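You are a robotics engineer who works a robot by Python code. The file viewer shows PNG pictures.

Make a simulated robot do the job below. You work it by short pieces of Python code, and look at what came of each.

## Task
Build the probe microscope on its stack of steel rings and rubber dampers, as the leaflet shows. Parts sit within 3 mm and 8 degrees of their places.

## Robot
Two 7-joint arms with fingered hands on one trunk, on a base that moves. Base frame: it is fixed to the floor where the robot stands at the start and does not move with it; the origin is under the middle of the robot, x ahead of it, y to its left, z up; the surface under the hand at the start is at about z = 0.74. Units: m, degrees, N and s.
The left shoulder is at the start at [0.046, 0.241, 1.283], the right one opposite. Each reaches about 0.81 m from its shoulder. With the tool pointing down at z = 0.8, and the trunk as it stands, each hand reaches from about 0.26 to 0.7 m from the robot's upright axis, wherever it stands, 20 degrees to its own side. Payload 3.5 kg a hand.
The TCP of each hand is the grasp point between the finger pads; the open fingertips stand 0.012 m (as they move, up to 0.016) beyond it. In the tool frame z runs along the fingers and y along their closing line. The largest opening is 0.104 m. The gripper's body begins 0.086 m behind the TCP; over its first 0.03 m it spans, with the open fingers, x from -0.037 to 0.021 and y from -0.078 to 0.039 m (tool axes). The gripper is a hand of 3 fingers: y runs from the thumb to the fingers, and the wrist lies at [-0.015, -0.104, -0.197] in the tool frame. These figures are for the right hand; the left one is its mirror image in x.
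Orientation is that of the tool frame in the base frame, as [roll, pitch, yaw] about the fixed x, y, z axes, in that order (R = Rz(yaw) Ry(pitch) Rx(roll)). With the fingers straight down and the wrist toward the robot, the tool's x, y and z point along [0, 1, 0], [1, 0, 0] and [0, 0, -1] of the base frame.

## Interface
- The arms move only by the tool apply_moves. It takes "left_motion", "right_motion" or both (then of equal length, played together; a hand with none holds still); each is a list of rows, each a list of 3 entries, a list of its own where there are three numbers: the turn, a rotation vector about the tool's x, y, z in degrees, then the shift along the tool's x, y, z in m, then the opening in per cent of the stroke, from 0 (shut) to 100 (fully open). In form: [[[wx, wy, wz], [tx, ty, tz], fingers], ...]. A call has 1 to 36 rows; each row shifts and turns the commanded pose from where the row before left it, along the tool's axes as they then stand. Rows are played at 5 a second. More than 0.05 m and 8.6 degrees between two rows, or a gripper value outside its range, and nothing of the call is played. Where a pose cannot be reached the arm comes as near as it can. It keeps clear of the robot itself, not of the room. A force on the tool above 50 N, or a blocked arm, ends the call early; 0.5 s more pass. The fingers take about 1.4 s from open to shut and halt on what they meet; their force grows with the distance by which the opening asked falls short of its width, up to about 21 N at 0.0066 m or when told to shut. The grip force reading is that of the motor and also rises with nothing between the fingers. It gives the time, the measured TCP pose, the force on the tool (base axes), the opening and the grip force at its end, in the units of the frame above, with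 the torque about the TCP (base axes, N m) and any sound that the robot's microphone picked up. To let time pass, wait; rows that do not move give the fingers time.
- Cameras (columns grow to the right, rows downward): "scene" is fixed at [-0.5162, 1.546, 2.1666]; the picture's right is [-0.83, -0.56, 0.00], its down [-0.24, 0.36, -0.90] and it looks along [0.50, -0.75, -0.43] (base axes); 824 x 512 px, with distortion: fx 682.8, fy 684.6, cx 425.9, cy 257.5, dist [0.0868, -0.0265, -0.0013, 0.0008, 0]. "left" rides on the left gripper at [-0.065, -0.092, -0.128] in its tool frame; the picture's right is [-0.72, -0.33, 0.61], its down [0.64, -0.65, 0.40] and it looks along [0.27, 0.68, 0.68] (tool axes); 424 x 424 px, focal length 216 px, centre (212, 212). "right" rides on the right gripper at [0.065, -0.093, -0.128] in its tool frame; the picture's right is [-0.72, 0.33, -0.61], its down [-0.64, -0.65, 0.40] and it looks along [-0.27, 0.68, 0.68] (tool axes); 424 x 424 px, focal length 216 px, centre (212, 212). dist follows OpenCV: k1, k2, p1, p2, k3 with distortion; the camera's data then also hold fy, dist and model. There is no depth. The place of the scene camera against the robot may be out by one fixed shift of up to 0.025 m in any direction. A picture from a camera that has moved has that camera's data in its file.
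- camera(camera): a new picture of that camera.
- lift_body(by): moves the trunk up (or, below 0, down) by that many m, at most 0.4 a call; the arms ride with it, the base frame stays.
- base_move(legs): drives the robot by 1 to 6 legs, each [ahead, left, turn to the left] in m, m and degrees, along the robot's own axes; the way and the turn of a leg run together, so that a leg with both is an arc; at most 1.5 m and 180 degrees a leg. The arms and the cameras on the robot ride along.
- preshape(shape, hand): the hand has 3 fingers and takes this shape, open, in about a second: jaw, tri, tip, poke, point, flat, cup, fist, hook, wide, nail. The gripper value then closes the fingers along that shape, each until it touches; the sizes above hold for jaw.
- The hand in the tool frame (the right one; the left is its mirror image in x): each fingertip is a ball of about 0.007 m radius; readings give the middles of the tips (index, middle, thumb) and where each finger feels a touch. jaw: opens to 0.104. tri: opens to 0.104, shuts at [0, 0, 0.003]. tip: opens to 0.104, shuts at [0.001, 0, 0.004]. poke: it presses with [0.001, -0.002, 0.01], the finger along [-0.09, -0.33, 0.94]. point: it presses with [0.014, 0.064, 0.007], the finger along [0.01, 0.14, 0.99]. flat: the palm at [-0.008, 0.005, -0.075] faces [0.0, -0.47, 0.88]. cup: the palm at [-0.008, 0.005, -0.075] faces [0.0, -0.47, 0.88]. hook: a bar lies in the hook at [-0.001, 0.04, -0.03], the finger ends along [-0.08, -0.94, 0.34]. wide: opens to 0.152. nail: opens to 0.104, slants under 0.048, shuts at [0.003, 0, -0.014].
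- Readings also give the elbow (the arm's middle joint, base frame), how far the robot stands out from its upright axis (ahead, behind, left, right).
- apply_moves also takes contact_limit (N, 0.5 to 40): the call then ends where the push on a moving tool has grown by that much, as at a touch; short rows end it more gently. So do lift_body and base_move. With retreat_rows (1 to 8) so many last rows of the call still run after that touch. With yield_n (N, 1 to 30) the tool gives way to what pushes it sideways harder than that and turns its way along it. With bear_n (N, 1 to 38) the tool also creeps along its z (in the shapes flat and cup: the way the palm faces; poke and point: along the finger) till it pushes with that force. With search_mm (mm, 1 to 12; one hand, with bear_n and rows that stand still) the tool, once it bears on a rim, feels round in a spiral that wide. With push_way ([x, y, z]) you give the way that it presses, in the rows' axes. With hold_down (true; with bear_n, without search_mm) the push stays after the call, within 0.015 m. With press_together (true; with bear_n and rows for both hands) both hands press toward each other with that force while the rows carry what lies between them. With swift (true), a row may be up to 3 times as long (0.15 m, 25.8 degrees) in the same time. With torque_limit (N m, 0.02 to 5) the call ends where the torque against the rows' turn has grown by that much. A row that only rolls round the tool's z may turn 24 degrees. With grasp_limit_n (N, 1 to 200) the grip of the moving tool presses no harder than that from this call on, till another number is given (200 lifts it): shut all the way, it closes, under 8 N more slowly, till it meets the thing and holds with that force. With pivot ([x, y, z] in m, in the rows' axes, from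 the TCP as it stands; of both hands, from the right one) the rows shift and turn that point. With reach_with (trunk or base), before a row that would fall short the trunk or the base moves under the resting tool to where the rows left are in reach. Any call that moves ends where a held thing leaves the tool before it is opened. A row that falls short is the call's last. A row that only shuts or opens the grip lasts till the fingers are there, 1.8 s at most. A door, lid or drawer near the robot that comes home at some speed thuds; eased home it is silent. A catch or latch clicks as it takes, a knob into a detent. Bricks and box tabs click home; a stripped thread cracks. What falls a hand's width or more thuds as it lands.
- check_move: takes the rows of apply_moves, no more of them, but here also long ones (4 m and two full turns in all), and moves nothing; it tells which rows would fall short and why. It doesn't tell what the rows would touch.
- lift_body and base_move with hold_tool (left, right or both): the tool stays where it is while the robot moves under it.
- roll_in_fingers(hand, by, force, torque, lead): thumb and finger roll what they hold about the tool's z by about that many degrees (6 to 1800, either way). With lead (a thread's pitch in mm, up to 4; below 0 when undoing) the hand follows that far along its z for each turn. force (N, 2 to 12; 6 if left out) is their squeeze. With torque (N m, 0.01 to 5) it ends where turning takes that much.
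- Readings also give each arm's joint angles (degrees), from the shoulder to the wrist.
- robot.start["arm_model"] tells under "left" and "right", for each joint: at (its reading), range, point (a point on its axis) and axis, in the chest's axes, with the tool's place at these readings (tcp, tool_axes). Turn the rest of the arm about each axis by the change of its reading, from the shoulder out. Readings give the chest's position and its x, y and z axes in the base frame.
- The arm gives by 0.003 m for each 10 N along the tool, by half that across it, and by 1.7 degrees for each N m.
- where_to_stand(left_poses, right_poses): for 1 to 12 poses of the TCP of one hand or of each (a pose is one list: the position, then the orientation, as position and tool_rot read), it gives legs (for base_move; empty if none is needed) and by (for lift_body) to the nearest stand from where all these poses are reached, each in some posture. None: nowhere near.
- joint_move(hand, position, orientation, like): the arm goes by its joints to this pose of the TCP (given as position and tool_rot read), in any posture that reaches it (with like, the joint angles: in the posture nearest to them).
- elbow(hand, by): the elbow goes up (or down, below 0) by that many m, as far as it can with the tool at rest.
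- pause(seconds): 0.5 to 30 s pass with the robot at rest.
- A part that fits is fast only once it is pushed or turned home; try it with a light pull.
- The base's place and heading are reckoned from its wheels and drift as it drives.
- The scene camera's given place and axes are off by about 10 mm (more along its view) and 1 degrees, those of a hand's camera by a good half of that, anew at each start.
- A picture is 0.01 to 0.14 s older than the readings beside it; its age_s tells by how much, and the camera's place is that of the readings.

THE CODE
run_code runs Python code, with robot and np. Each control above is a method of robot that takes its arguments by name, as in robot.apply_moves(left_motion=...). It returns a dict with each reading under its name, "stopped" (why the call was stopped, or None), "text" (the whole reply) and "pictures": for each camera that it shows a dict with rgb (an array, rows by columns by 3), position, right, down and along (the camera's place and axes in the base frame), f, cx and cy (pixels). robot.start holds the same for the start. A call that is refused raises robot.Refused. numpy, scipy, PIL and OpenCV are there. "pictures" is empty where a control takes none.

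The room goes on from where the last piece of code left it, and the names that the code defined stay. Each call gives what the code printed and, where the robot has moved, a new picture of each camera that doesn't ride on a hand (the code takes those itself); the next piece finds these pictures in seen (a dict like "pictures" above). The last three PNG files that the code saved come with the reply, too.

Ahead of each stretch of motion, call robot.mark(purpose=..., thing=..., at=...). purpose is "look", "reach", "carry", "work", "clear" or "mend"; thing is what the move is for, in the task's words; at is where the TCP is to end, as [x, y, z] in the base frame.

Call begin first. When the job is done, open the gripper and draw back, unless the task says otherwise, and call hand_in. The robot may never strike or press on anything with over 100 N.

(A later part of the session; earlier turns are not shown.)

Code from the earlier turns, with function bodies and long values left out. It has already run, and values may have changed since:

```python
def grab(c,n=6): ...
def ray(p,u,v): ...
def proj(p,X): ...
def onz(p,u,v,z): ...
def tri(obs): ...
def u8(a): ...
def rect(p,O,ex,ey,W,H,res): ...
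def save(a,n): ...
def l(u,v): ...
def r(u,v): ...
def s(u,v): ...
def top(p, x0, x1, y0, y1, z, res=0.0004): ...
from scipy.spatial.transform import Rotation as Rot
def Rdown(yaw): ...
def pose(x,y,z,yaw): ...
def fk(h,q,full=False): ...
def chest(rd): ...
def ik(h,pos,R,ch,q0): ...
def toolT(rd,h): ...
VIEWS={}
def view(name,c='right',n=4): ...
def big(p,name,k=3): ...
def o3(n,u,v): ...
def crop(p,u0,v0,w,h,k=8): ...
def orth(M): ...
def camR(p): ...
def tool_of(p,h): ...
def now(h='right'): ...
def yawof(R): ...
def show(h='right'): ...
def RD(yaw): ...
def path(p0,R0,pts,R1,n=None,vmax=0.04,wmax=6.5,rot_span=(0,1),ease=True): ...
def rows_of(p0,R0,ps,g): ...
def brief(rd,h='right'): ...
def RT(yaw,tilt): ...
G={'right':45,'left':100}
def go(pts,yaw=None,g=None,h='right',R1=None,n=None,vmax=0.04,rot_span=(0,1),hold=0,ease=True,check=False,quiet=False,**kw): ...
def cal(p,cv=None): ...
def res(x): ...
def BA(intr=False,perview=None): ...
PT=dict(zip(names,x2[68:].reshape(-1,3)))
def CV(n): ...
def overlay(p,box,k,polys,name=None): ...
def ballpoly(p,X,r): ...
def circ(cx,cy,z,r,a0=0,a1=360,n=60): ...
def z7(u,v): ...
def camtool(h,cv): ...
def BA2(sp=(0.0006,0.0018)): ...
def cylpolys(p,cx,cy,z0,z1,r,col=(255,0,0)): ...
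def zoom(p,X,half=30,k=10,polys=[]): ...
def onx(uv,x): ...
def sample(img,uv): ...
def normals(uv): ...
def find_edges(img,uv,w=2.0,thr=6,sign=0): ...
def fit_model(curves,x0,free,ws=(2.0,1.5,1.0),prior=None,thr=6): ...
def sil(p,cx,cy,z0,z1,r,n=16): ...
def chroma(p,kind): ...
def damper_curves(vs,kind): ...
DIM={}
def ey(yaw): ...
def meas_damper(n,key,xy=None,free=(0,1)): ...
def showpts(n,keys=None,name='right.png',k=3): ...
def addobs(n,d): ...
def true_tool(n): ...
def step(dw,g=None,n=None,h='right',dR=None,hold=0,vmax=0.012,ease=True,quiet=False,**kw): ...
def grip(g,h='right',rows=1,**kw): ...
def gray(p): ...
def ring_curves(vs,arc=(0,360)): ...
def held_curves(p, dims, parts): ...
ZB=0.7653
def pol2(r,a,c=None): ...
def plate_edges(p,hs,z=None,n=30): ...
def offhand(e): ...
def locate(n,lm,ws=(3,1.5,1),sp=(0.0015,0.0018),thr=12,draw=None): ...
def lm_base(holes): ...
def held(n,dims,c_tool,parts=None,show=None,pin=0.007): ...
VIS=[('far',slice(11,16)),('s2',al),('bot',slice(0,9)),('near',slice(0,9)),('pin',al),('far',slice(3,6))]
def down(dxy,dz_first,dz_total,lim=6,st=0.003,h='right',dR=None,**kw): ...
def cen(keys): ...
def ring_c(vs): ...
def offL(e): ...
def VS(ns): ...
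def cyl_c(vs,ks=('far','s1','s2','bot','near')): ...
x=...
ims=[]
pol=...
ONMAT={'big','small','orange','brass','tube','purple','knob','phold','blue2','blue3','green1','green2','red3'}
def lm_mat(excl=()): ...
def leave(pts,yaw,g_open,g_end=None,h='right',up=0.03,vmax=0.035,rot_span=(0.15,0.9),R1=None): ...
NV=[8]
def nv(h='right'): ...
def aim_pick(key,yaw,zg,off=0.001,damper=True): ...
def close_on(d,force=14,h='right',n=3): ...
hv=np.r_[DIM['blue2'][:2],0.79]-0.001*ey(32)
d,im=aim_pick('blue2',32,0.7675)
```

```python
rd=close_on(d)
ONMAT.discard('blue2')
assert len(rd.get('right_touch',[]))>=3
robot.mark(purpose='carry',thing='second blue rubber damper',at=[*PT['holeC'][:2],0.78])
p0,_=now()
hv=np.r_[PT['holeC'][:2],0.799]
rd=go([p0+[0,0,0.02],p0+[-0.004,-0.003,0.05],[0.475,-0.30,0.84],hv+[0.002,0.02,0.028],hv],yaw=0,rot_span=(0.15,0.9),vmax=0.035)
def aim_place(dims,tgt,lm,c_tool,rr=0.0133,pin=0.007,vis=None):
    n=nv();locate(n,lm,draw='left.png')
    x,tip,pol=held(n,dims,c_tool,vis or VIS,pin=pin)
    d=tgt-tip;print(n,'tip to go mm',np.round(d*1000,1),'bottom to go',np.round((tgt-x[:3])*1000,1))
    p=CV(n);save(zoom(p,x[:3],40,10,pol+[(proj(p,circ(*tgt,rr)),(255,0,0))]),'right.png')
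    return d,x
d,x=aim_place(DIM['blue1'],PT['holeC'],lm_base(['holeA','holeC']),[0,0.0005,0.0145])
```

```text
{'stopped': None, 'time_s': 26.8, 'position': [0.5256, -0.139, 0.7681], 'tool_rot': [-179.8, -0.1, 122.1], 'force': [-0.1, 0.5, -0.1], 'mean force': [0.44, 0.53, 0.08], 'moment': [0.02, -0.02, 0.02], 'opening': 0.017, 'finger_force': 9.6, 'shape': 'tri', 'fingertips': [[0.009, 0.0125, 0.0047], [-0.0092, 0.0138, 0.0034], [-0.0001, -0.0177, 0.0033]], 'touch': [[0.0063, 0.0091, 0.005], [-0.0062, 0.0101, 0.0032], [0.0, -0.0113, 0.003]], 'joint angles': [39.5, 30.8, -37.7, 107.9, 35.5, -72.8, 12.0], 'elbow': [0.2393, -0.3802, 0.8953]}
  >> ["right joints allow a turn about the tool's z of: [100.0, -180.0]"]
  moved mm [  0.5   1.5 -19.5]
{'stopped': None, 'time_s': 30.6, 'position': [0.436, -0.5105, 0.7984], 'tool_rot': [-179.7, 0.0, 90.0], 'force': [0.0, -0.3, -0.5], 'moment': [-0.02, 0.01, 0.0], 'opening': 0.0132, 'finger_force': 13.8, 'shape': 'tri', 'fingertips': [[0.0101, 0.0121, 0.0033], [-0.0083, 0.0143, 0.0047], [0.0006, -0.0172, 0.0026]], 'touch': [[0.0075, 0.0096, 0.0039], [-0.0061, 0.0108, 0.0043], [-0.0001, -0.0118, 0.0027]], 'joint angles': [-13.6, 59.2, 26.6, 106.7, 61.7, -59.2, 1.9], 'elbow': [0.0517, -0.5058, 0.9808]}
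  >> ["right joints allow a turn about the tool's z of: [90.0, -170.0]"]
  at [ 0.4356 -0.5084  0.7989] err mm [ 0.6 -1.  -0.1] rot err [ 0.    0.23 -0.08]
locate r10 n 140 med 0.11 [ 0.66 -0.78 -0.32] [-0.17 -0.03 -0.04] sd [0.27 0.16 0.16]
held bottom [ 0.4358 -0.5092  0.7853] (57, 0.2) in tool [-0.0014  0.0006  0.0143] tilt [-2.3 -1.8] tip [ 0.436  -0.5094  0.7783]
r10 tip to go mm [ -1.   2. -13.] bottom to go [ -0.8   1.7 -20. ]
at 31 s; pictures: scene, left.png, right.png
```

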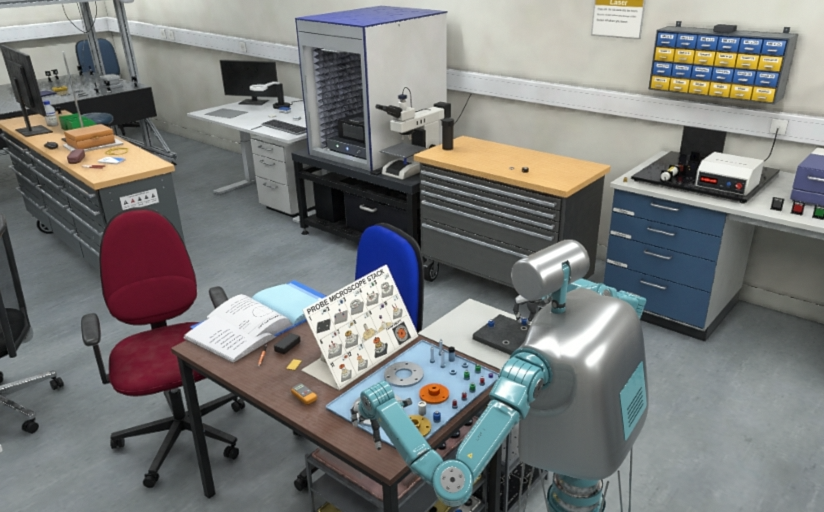

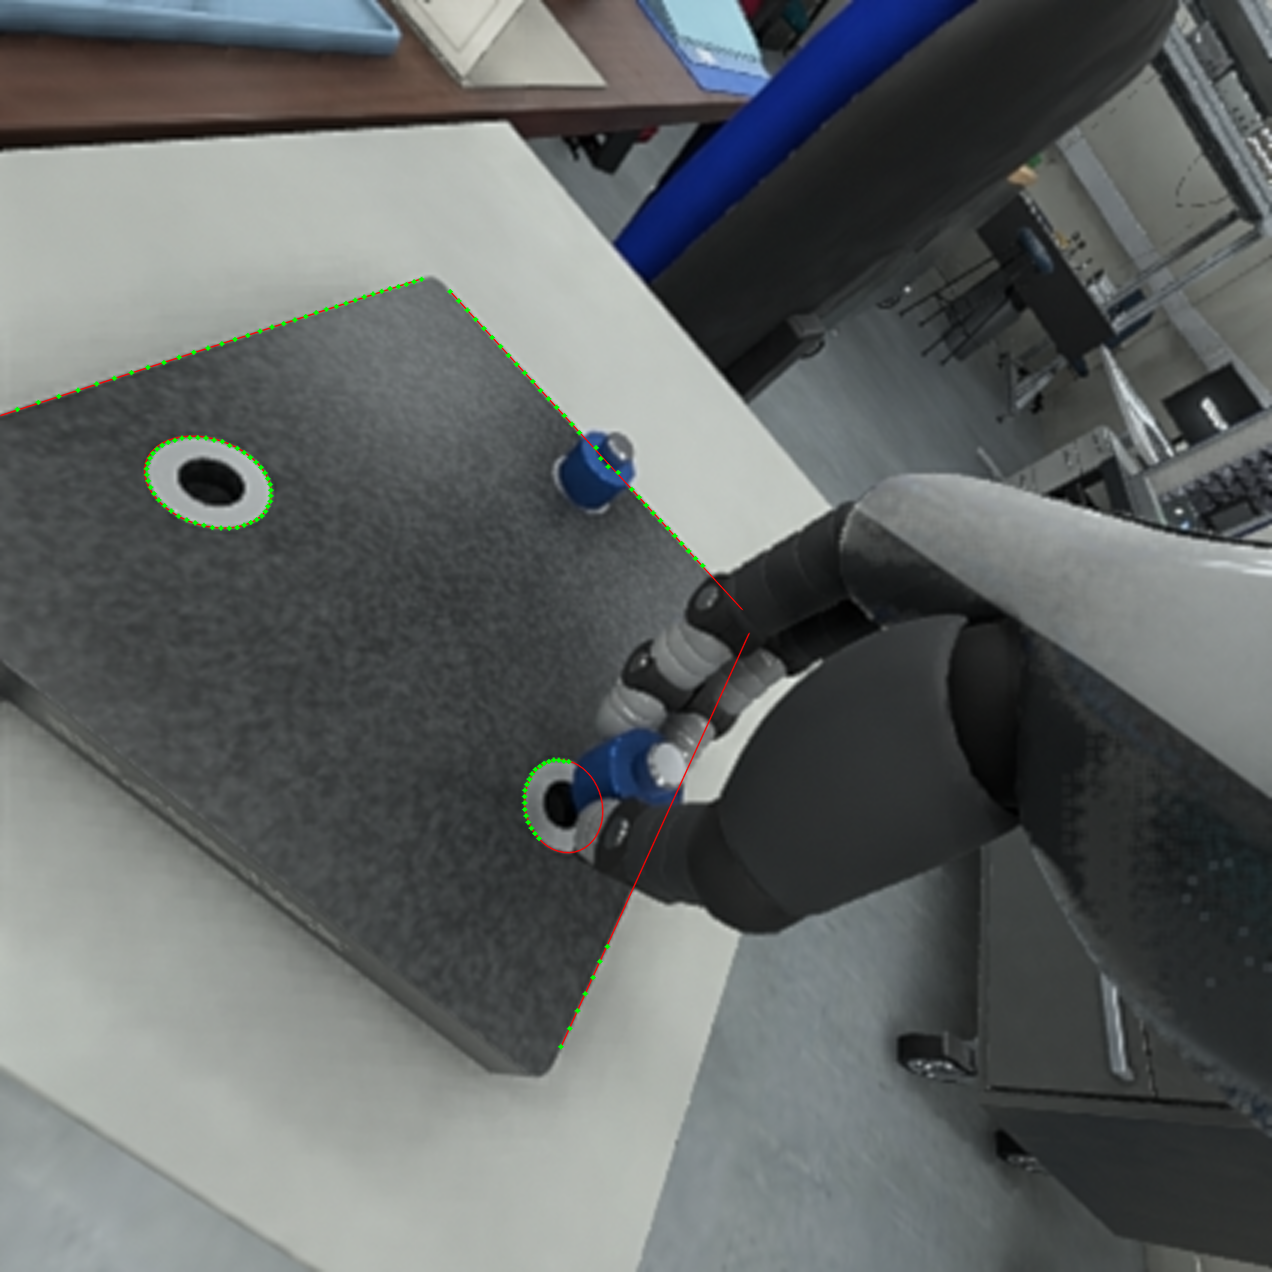

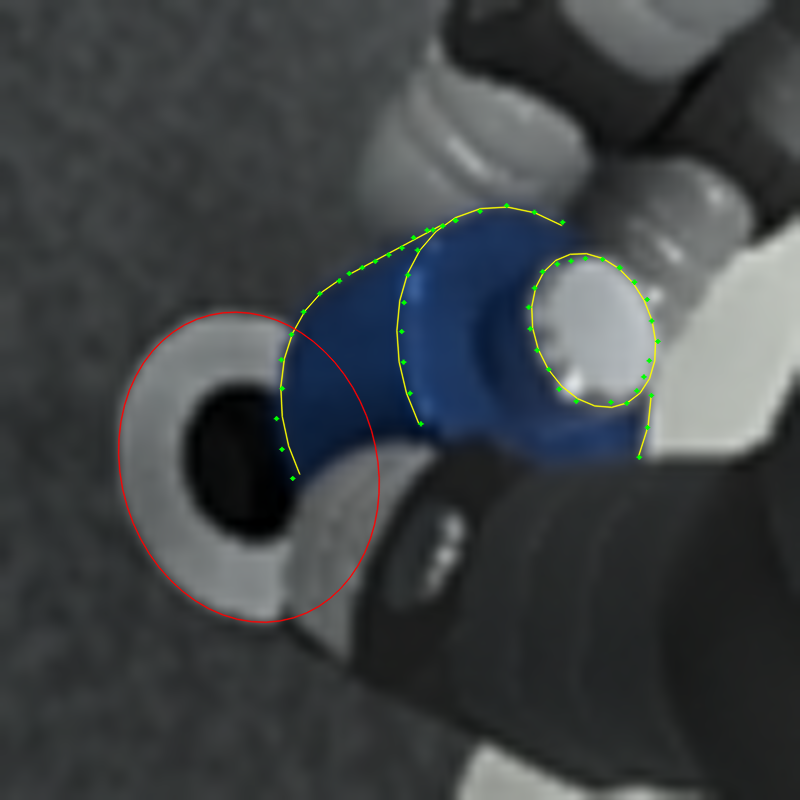

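```python
rd=down([-0.0008,0.0017],0.007,0.024,lim=6)
d,x=aim_place(DIM['blue1'],PT['holeC'],lm_base(['holeA']),[0,0.0005,0.0145])
```

```text
{'stopped': "stopped in row 8 (right hand): the force on the tool changed by as much as was asked; the commanded pose now lies on the row's line, as far along as the tool got", 'time_s': 33.0, 'position': [0.4365, -0.5072, 0.7791], 'tool_rot': [180.0, -0.1, 90.0], 'force': [0.6, -0.6, 1.1], 'moment': [0.0, 0.02, 0.02], 'opening': 0.0137, 'finger_force': 14.1, 'shape': 'tri', 'fingertips': [[0.0089, 0.0124, 0.0042], [-0.0083, 0.0143, 0.0047], [0.0006, -0.0172, 0.0026]], 'touch': [[0.0065, 0.0092, 0.0036], [-0.0059, 0.0091, 0.0039], [-0.0002, -0.012, 0.0028]], 'joint angles': [-12.9, 57.7, 23.8, 105.2, 60.3, -56.5, 1.0], 'elbow': [0.0529, -0.5016, 0.975]}
  >> ["right joints allow a turn about the tool's z of: [90.0, -170.0]", "stopped in row 8 (right hand): the force on the tool changed by as much as was asked; the commanded pose now lies on the row's line, as far along as the tool got"]
  moved mm [  0.5   1.2 -19.7] at [ 0.4361 -0.5072  0.7793]
locate r11 n 119 med 0.11 [ 0.8  -1.35  0.29] [-0.31  0.01  0.05] sd [0.24 0.21 0.14]
held bottom [ 0.4355 -0.5075  0.7661] (56, 0.16) in tool [-0.0011  0.0001  0.0134] tilt [-0.9 -3.6] tip [ 0.436  -0.5076  0.7591]
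r11 tip to go mm [-1.   0.1  6.2] bottom to go [-0.5  0.  -0.8]
at 33 s; pictures: scene, left.png, right.png
```

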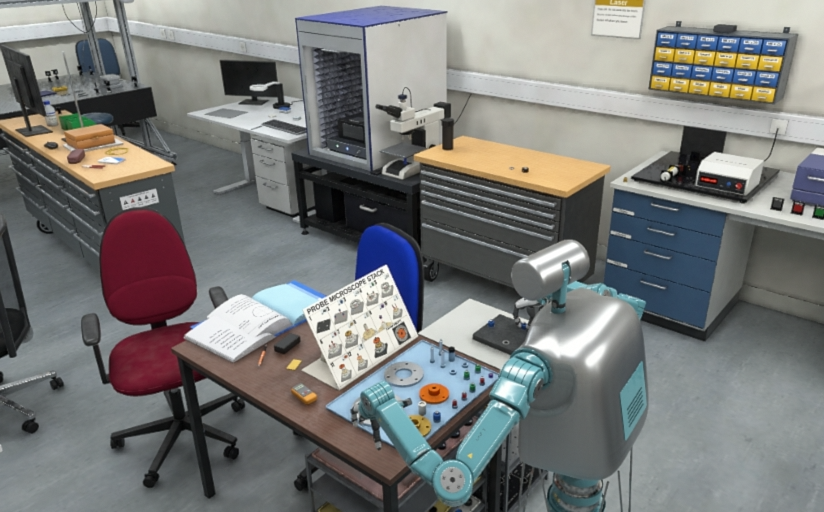

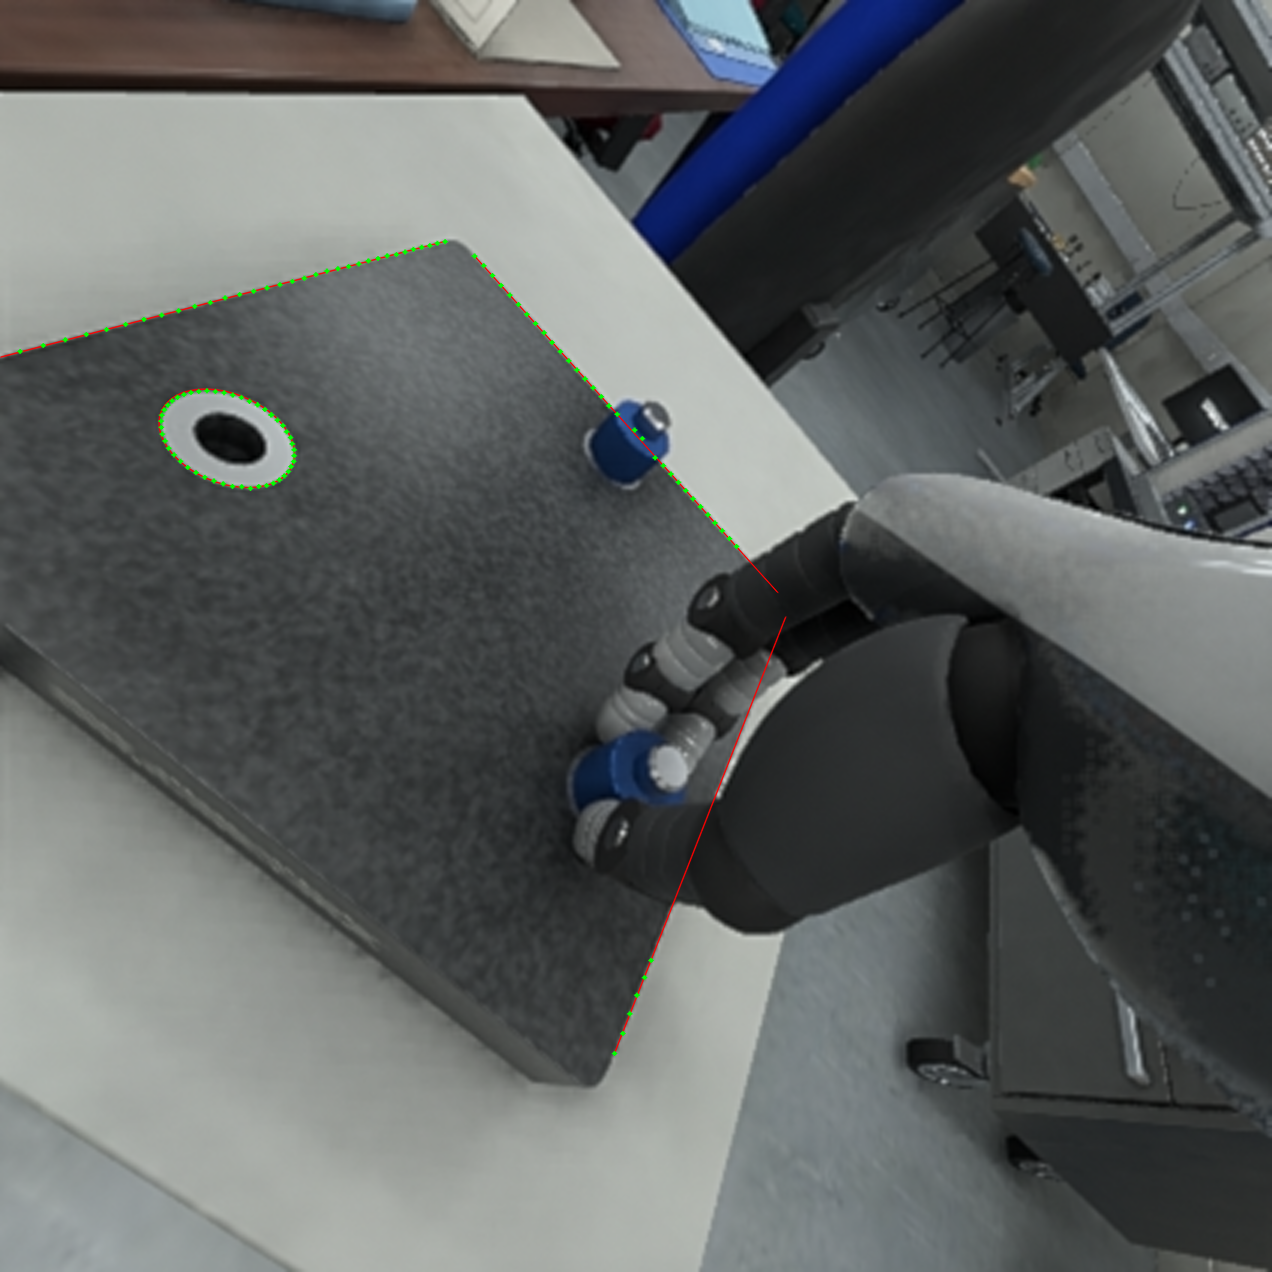

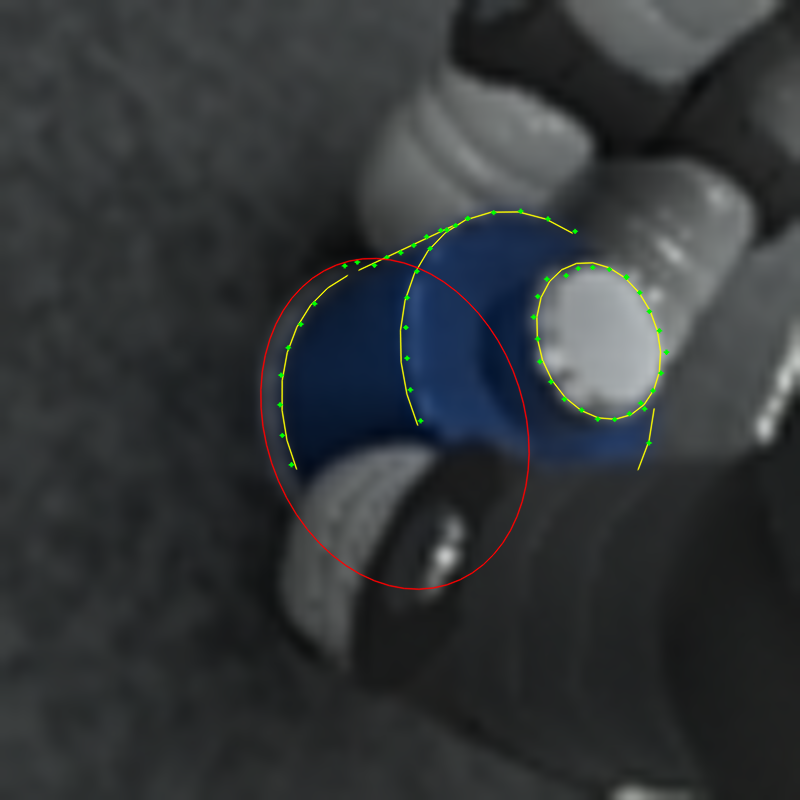

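```python
robot.mark(purpose='reach',thing='third blue rubber damper',at=[0.4343,0.1029,0.7675])
hv=np.r_[DIM['blue3'][:2],0.79]-0.001*ey(40)
rd=leave([[0.46,-0.38,0.84],[0.47,-0.15,0.845],hv+[0.005,-0.04,0.045],hv+[0,0,0.018],hv],40,38,vmax=0.042)
d,im=aim_pick('blue3',40,0.7675);save(im,'right.png');big(VIEWS['r%d'%NV[0]],'left.png')
```

```text
{'stopped': None, 'time_s': 39.1, 'position': [0.4344, 0.1028, 0.7902], 'tool_rot': [-179.9, 0.0, 130.1], 'force': [-0.3, -0.5, -1.0], 'moment': [0.04, 0.0, 0.0], 'opening': 0.0371, 'finger_force': 0.0, 'shape': 'tri', 'fingertips': [[0.0077, 0.0265, 0.0047], [-0.0085, 0.0263, 0.0043], [0.0004, -0.0276, 0.0028]], 'joint angles': [49.9, 2.7, -64.9, 104.0, 17.8, -84.0, 33.8], 'elbow': [0.2895, -0.2289, 0.8937]}
  >> ["right joints allow a turn about the tool's z of: [50.0, -130.0]"]
  at [0.4339 0.1026 0.7882] err mm [-0.5 -0.4 -1.8] rot err [ 0.01  0.07 -0.03]
locate r12 n 204 med 0.13 [ 0.13 -1.85 -0.18] [-0.09  0.25 -0.1 ] sd [0.19 0.27 0.2 ]
r12 blue3 [0.4349 0.1039] (80, 0.12) shift from map [-0.3  0.2] to go mm [  1.9   0.9 -20.7]
at 39 s; pictures: scene, right.png, left.png
```

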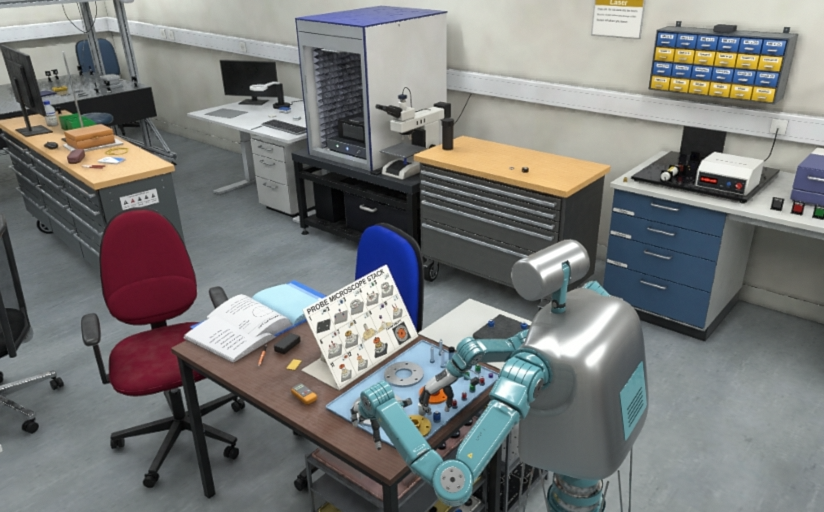

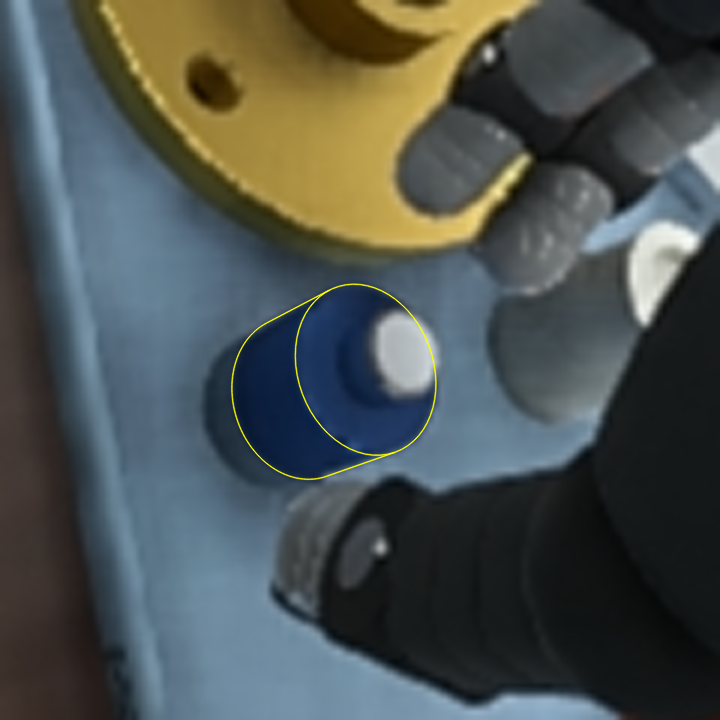

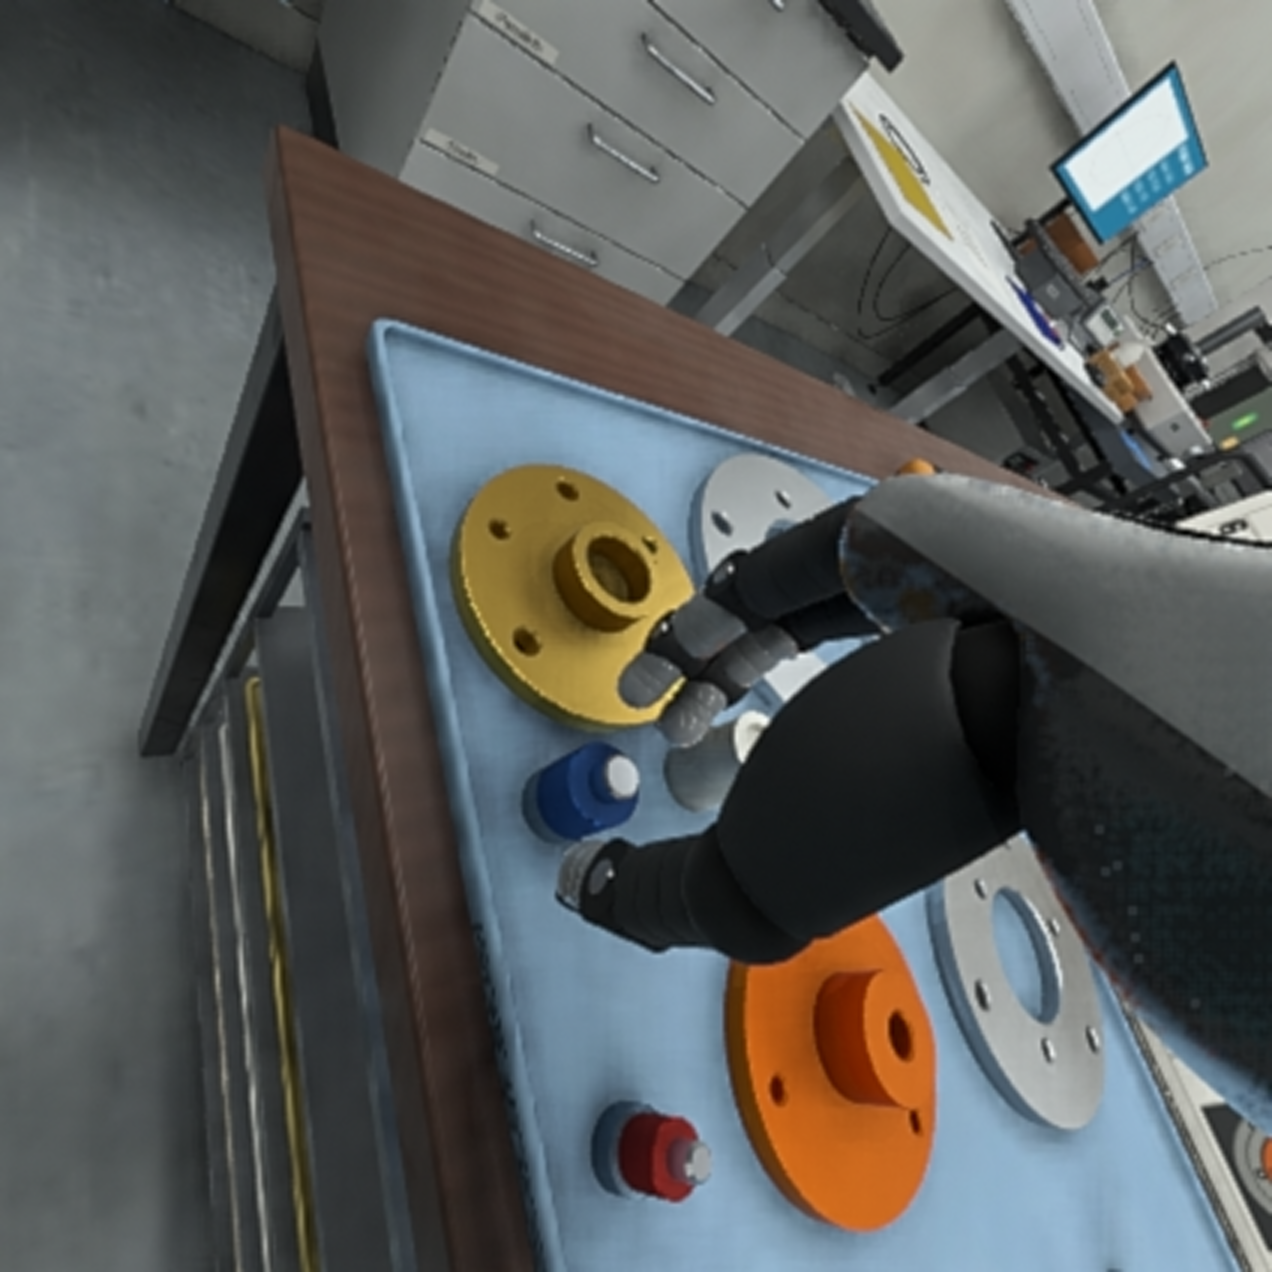

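```python
rd=close_on(d)
ONMAT.discard('blue3')
assert len(rd.get('right_touch',[]))>=3
robot.mark(purpose='carry',thing='third blue rubber damper',at=[*PT['holeA'][:2],0.78])
p0,_=now()
hv=np.r_[PT['holeA'][:2],0.799]
rd=go([p0+[0,0,0.02],p0+[0.002,-0.003,0.05],[0.465,-0.05,0.845],[0.465,-0.25,0.845],hv+[0.002,0.02,0.028],hv],yaw=5,rot_span=(0.15,0.9),vmax=0.042)
def lm_base2(holes,damp):
    def lm(p):
        out=lm_base(holes)(p)
        for k in damp:
            S_=sil(p,*PT[k][:2],ZB,ZB+0.0166,0.0119,12)
            for kk in ['s1','s2','far']: out.append((S_[kk],offhand))
        return out
    return lm
d,x=aim_place(DIM['blue1'],PT['holeA'],lm_base(['holeA']),[0,0.0005,0.0145])
```

```text
{'stopped': None, 'time_s': 41.8, 'position': [0.4366, 0.1035, 0.7681], 'tool_rot': [-179.9, 0.0, 130.1], 'force': [0.2, 0.2, -0.3], 'mean force': [0.17, 0.23, 0.15], 'moment': [-0.01, -0.02, 0.03], 'opening': 0.0144, 'finger_force': 10.2, 'shape': 'tri', 'fingertips': [[0.0087, 0.0142, 0.0046], [-0.009, 0.0144, 0.0035], [-0.0001, -0.0175, 0.0034]], 'touch': [[0.0054, 0.0097, 0.0036], [-0.0059, 0.0099, 0.0045], [0.0005, -0.0128, 0.0028]], 'joint angles': [48.4, 3.1, -65.9, 101.2, 16.4, -80.2, 33.5], 'elbow': [0.2802, -0.2307, 0.8887]}
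  >> ["right joints allow a turn about the tool's z of: [50.0, -120.0]"]
  moved mm [  2.2   2.  -20.7]
{'stopped': None, 'time_s': 45.8, 'position': [0.4451, -0.3845, 0.7976], 'tool_rot': [179.9, 0.3, 95.2], 'force': [-0.2, -0.4, 0.6], 'moment': [-0.01, 0.03, 0.01], 'opening': 0.0141, 'finger_force': 14.2, 'shape': 'tri', 'fingertips': [[0.0096, 0.0126, 0.0044], [-0.009, 0.0144, 0.0035], [0.0001, -0.0169, 0.0036]], 'touch': [[0.0072, 0.0106, 0.0038], [-0.0056, 0.01, 0.0035], [-0.0002, -0.0124, 0.002]], 'joint angles': [-6.2, 77.3, -1.3, 122.9, 47.1, -49.2, 37.1], 'elbow': [0.0986, -0.5377, 1.0507]}
  >> ["right joints allow a turn about the tool's z of: [70.0, -200.0]"]
  at [ 0.4446 -0.3846  0.7989] err mm [-1.2 -1.4 -0.1] rot err [-0.22 -0.1   0.3 ]
locate r13 n 51 med 0.11 [-0.43 -0.88 -0.31] [-0.02  0.27 -0.01] sd [0.3  0.37 0.74]
held bottom [ 0.4436 -0.3848  0.7861] (55, 0.21) in tool [-0.0003 -0.0003  0.0128] tilt [-1.4  1.5] tip [ 0.4434 -0.385   0.7791]
r13 tip to go mm [  2.5   1.8 -13.8] bottom to go [  2.3   1.6 -20.8]
at 46 s; pictures: scene, left.png, right.png
```

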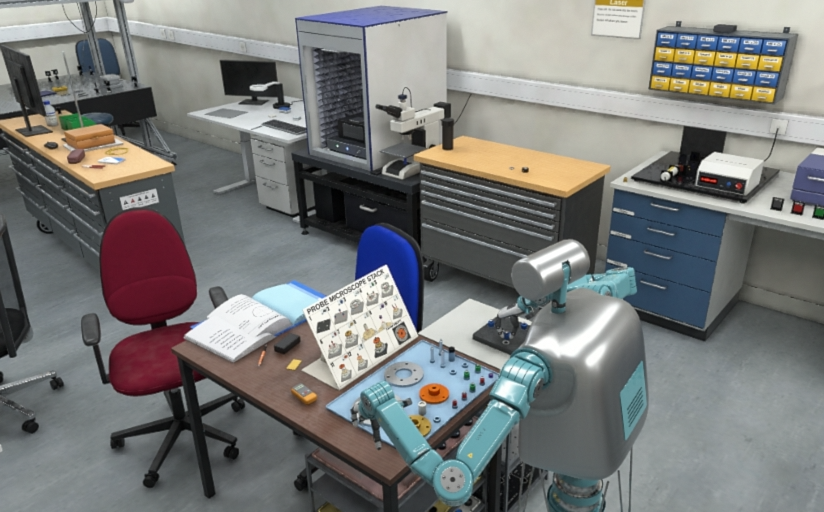

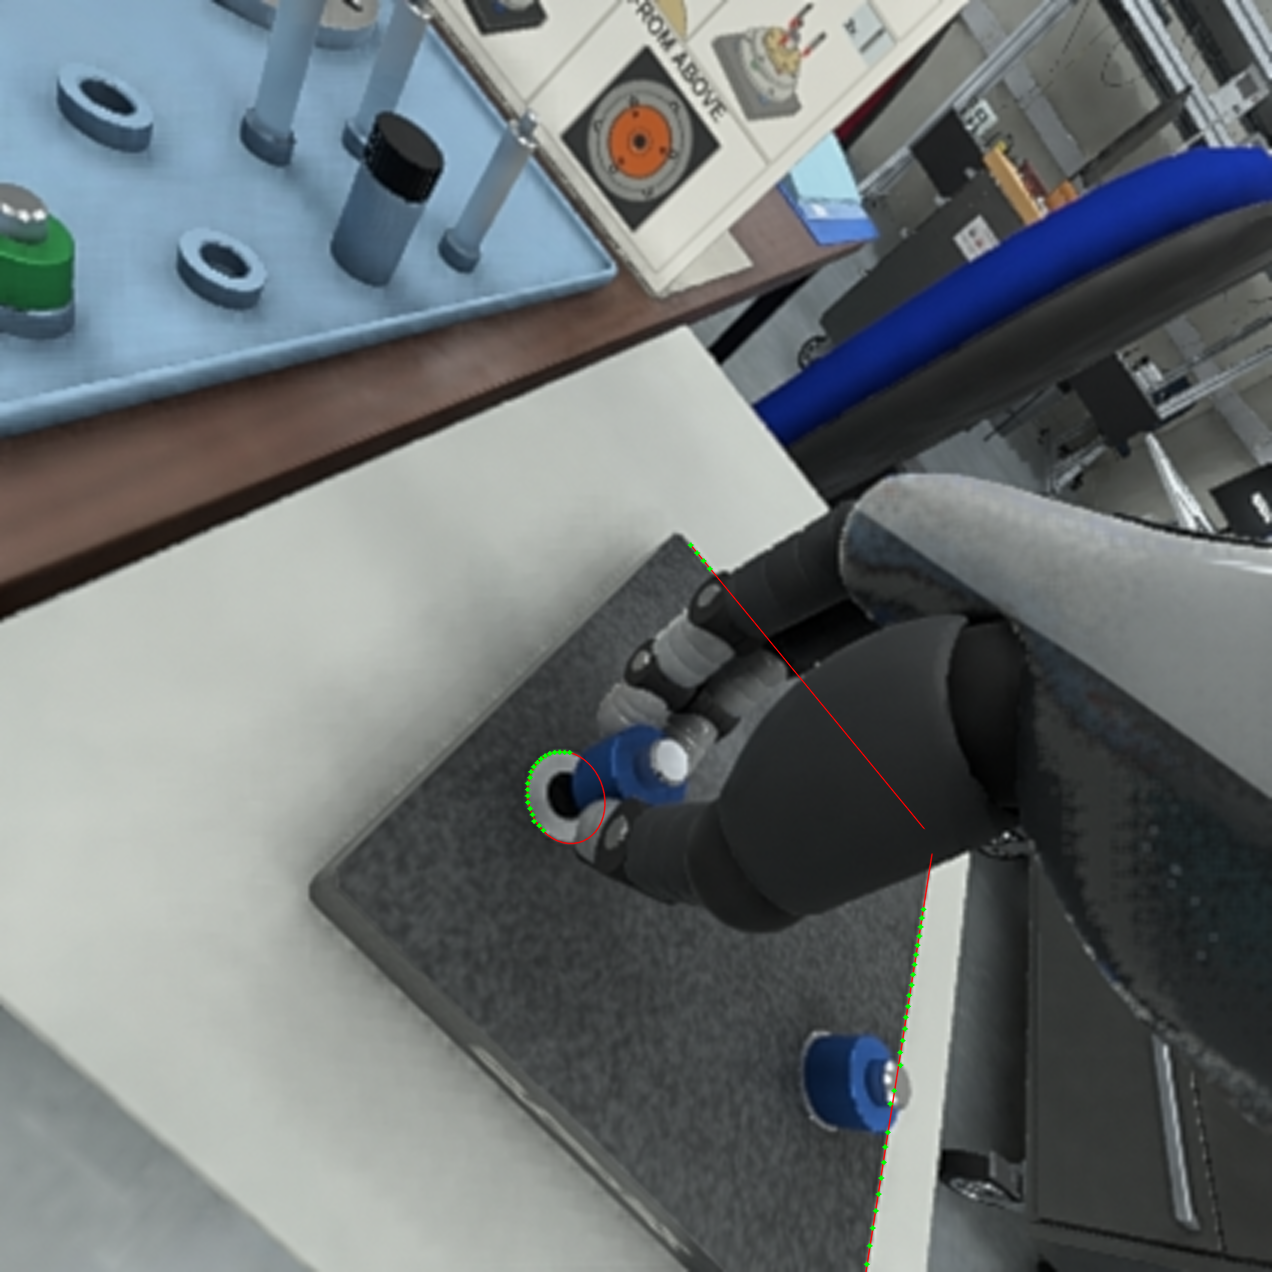

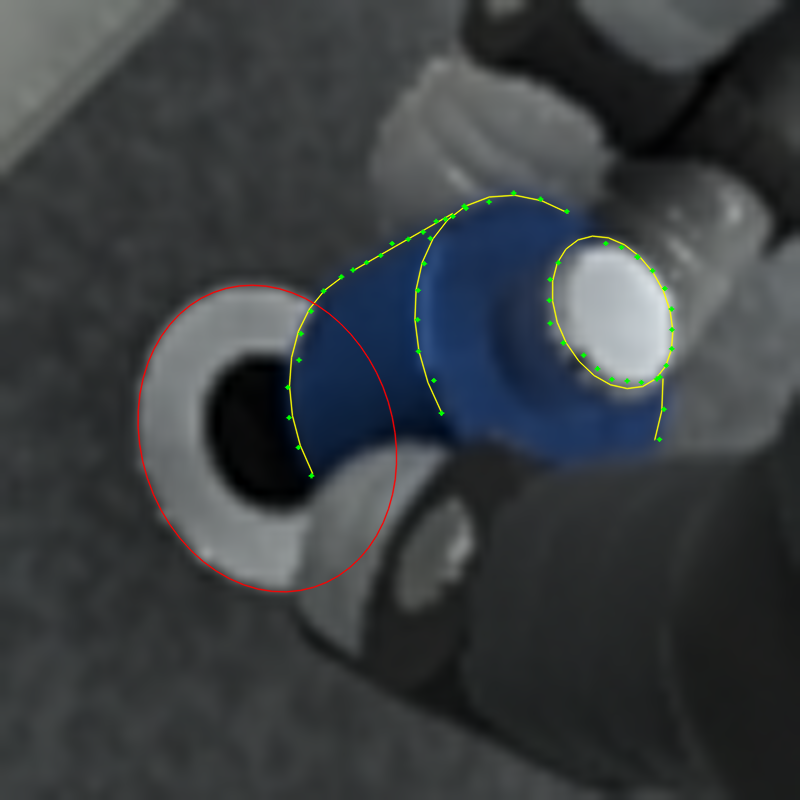

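```python
def lm_all(*fs): return lambda p: sum([f(p) for f in fs],[])
n='r13';locate(n,lm_all(lm_base2(['holeA'],['holeC']),lm_mat()))
x,tip,pol=held(n,DIM['blue1'],[0,0.0005,0.014],VIS);d=PT['holeA']-tip;print(d)
rd=down(d[:2]*0.5+np.array([0.0023,0.0016])*0.5,0.008,0.0245,lim=6)
d,x=aim_place(DIM['blue1'],PT['holeA'],lm_all(lm_base2([],['holeC']),lm_mat()),[0,0.0005,0.0135])
```

```text
locate r13 n 169 med 0.16 [-0.02 -0.66  1.37] [-0.2  -0.    0.04] sd [0.18 0.16 0.19]
held bottom [ 0.4446 -0.3853  0.7847] (56, 0.19) in tool [-0.0006  0.0001  0.0132] tilt [-1.7  1. ] tip [ 0.4445 -0.3855  0.7777]
[ 0.00138521  0.00227699 -0.01235968]
{'stopped': None, 'time_s': 47.6, 'position': [0.4483, -0.3827, 0.7779], 'tool_rot': [179.8, 0.3, 95.1], 'force': [-2.5, 0.0, 5.1], 'moment': [0.03, 0.03, -0.01], 'opening': 0.0139, 'finger_force': 13.7, 'shape': 'tri', 'fingertips': [[0.0096, 0.0126, 0.0044], [-0.0097, 0.0129, 0.0039], [0.0001, -0.0169, 0.0036]], 'touch': [[0.0066, 0.0086, 0.004], [-0.0053, 0.0102, 0.004], [0.0, -0.0118, 0.003]], 'joint angles': [-1.6, 73.0, -6.8, 120.8, 44.1, -49.6, 35.4], 'elbow': [0.0975, -0.5268, 1.0287]}
  >> ["right joints allow a turn about the tool's z of: [70.0, -200.0]"]
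  moved mm [  3.4   3.  -20.8] at [ 0.448  -0.3816  0.7781]
locate r14 n 141 med 0.18 [-0.97 -1.37  0.37] [-0.01 -0.04 -0.13] sd [0.37 0.15 0.19]
held bottom [ 0.4469 -0.3834  0.7653] (56, 0.17) in tool [-0.0008 -0.0001  0.0125] tilt [-1.9  0.3] tip [ 0.4469 -0.3836  0.7583]
r14 tip to go mm [-1.   0.4  7. ] bottom to go [-1.   0.2  0. ]
at 48 s; pictures: scene, left.png, right.png
```

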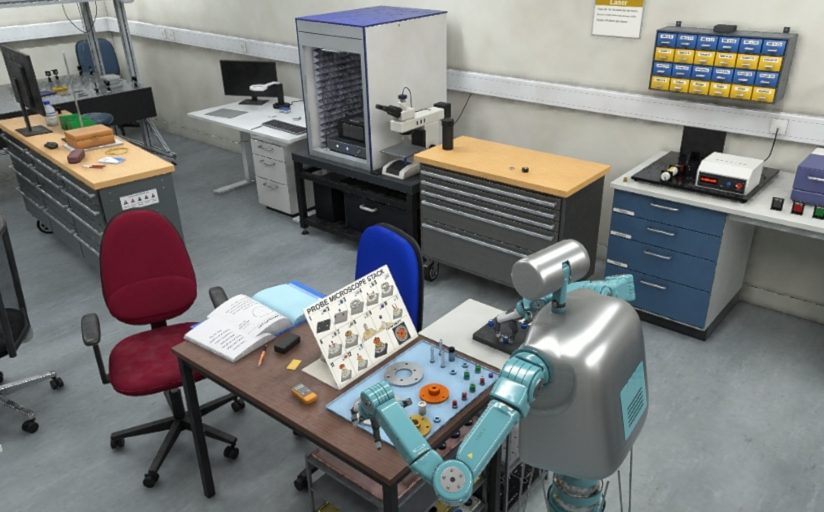

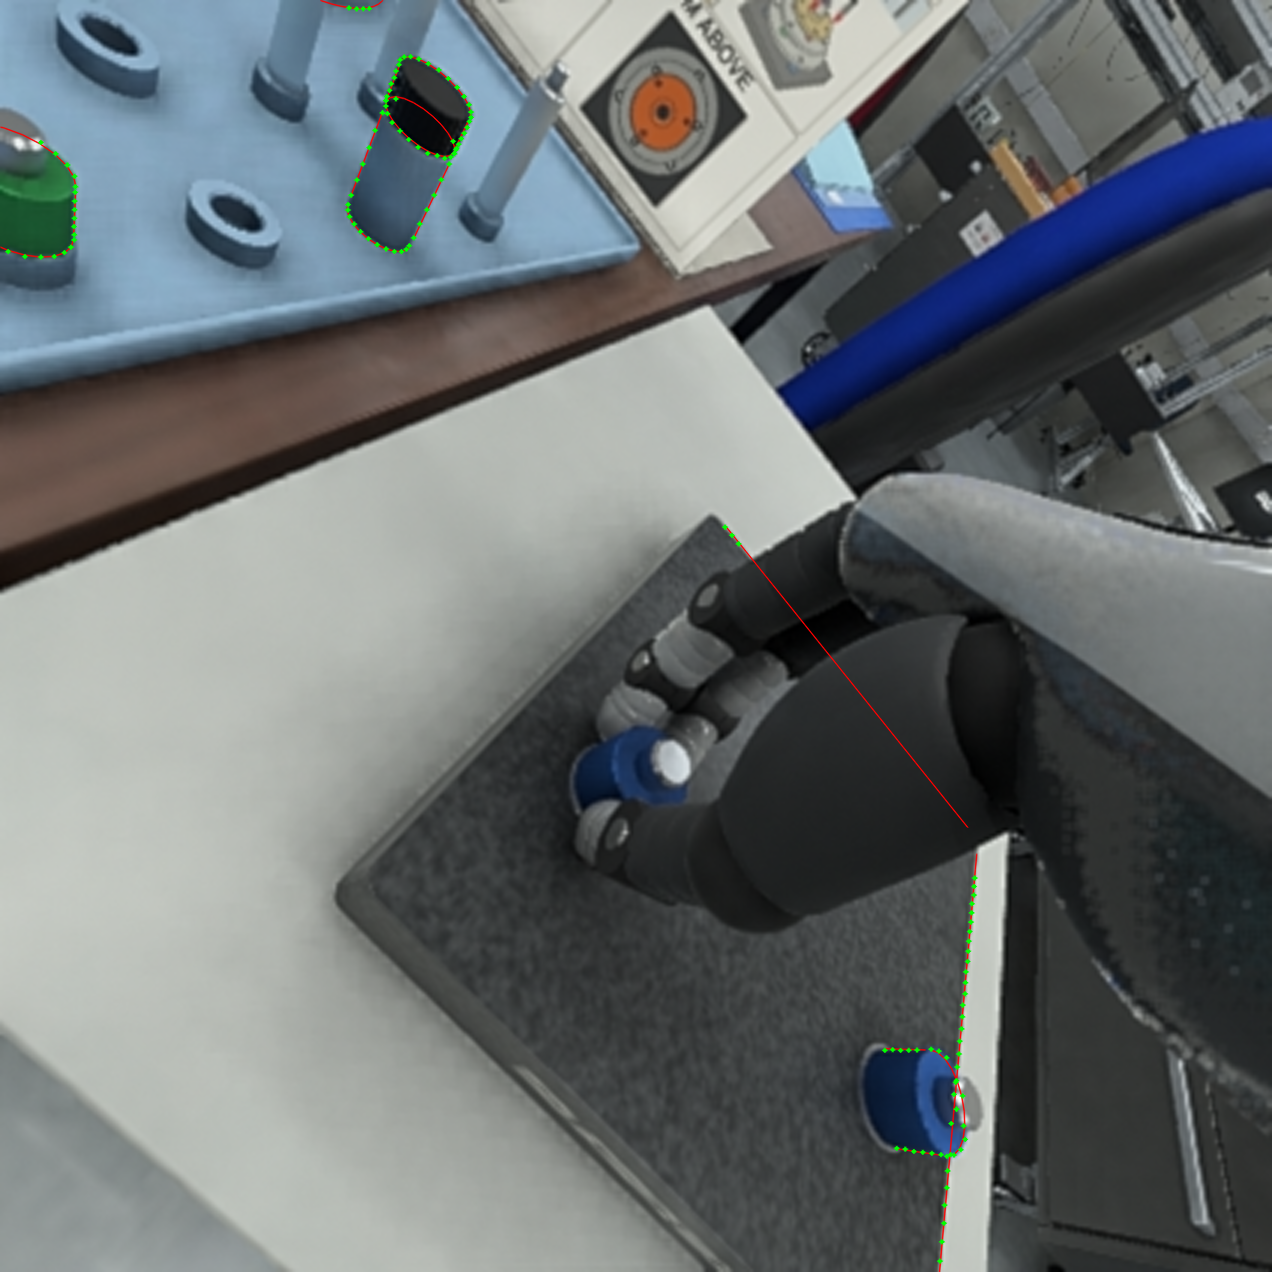

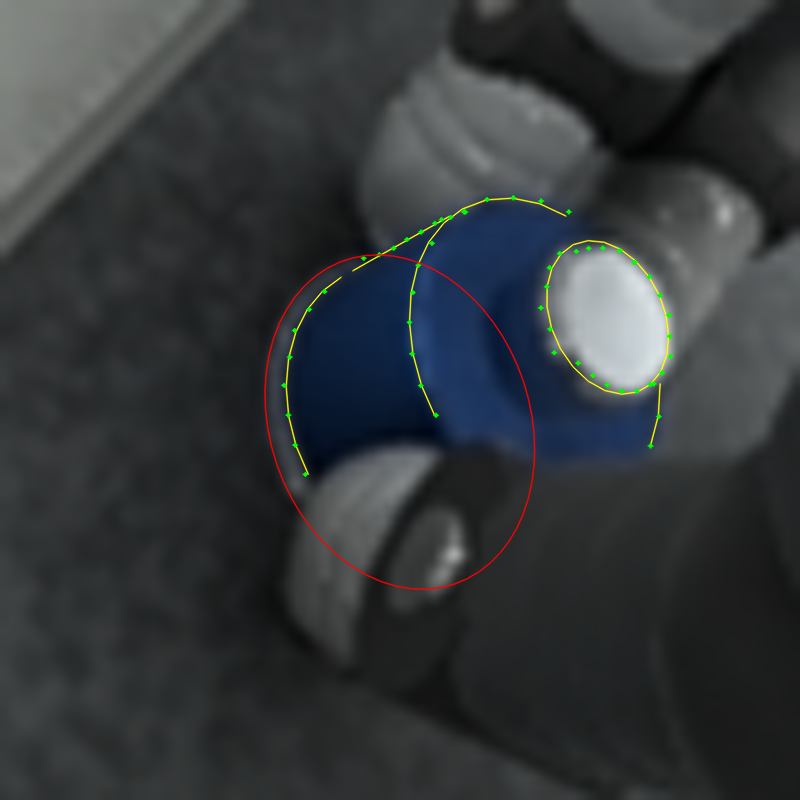

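```python
YB=42
gp=np.r_[DIM['big'][:2],0.755]-0.0645*ey(YB)
print(gp)
c,C=chest(rd)
print(ik('right',gp,RD(YB),(c,C),np.array([55,-15,-50,55,20,-62,10.])))
hv=gp+[0,0,0.024]
p0,R0=now()
pts=[[0.48,-0.25,0.84],[0.52,-0.05,0.845],hv+[-0.01,-0.03,0.045],hv+[0,0,0.018],hv]
ps=path(p0,R0,[p0+[0,0,0.015],p0+[0,0,0.03]]+pts+[gp],RD(YB),vmax=0.042,rot_span=(0.15,0.85))
print(robot.check_move(right_motion=rows_of(p0,R0,ps,56))['text'])
```

```text
[0.57768983 0.12003063 0.755     ]
(array([ 57.22191027, -11.59243823, -48.18148788,  59.86665321,
        22.48368755, -62.39203549,   6.5460187 ]), np.float64(2.620640471263715e-05), array([ 0.3135669 , -0.15933075,  0.9332017 ]))
every row is in reach
right fingertips at the last pose, as now bent (base frame): [[0.582, 0.134, 0.748], [0.595, 0.12, 0.747], [0.566, 0.107, 0.749]]
at 48 s; pictures: scene
```

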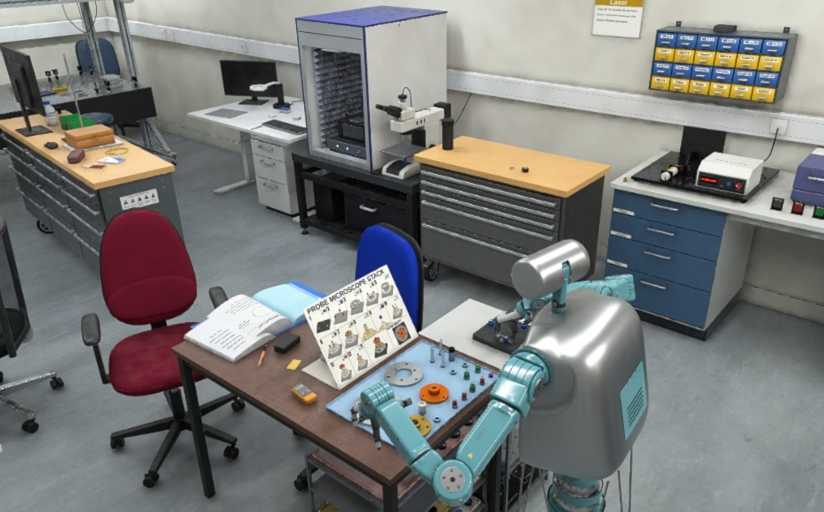

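```python
robot.mark(purpose='reach',thing='large steel ring',at=list(gp))
rd=leave(pts,YB,38,g_end=56,vmax=0.042)
n=nv();locate(n,lm_mat(),ws=(4,2.5,1.5,1),draw='right.png')
t,R=true_tool(n);print('to go',np.round((gp-t)*1000,1),'rpy',Rot.from_matrix(R).as_euler('xyz',degrees=True))
nl=nv('left');locate(nl,lm_mat(),ws=(4,2.5,1.5,1));big(VIEWS[nl],'left.png')
```

```text
{'stopped': None, 'time_s': 54.0, 'position': [0.5787, 0.1188, 0.7764], 'tool_rot': [-179.9, 0.1, 131.7], 'force': [-0.7, 0.2, -0.3], 'moment': [-0.01, 0.01, -0.01], 'opening': 0.0563, 'finger_force': 0.0, 'shape': 'tri', 'fingertips': [[0.0094, 0.0363, 0.0042], [-0.0092, 0.0356, 0.0048], [0.0003, -0.0373, 0.0036]], 'joint angles': [69.3, -4.5, -68.2, 62.9, 38.1, -59.2, 20.8], 'elbow': [0.3482, -0.1908, 0.9726]}
  >> ["right joints allow a turn about the tool's z of: [60.0, -40.0]"]
  at [0.5773 0.1183 0.7754] err mm [-0.4 -1.8 -3.6] rot err [-0.08  0.13 -0.39]
locate r15 n 214 med 0.18 [0.22 0.29 0.85] [-0.01  0.22 -0.04] sd [0.09 0.16 0.12]
to go [  0.6   0.9 -19.3] rpy [-179.85312416   -0.24749349  131.64963091]
locate l16 n 343 med 0.15 [ 1.23  0.33 -0.13] [ 0.16 -0.12  0.01] sd [0.35 0.23 0.39]
at 54 s; pictures: scene, right.png, left.png
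```

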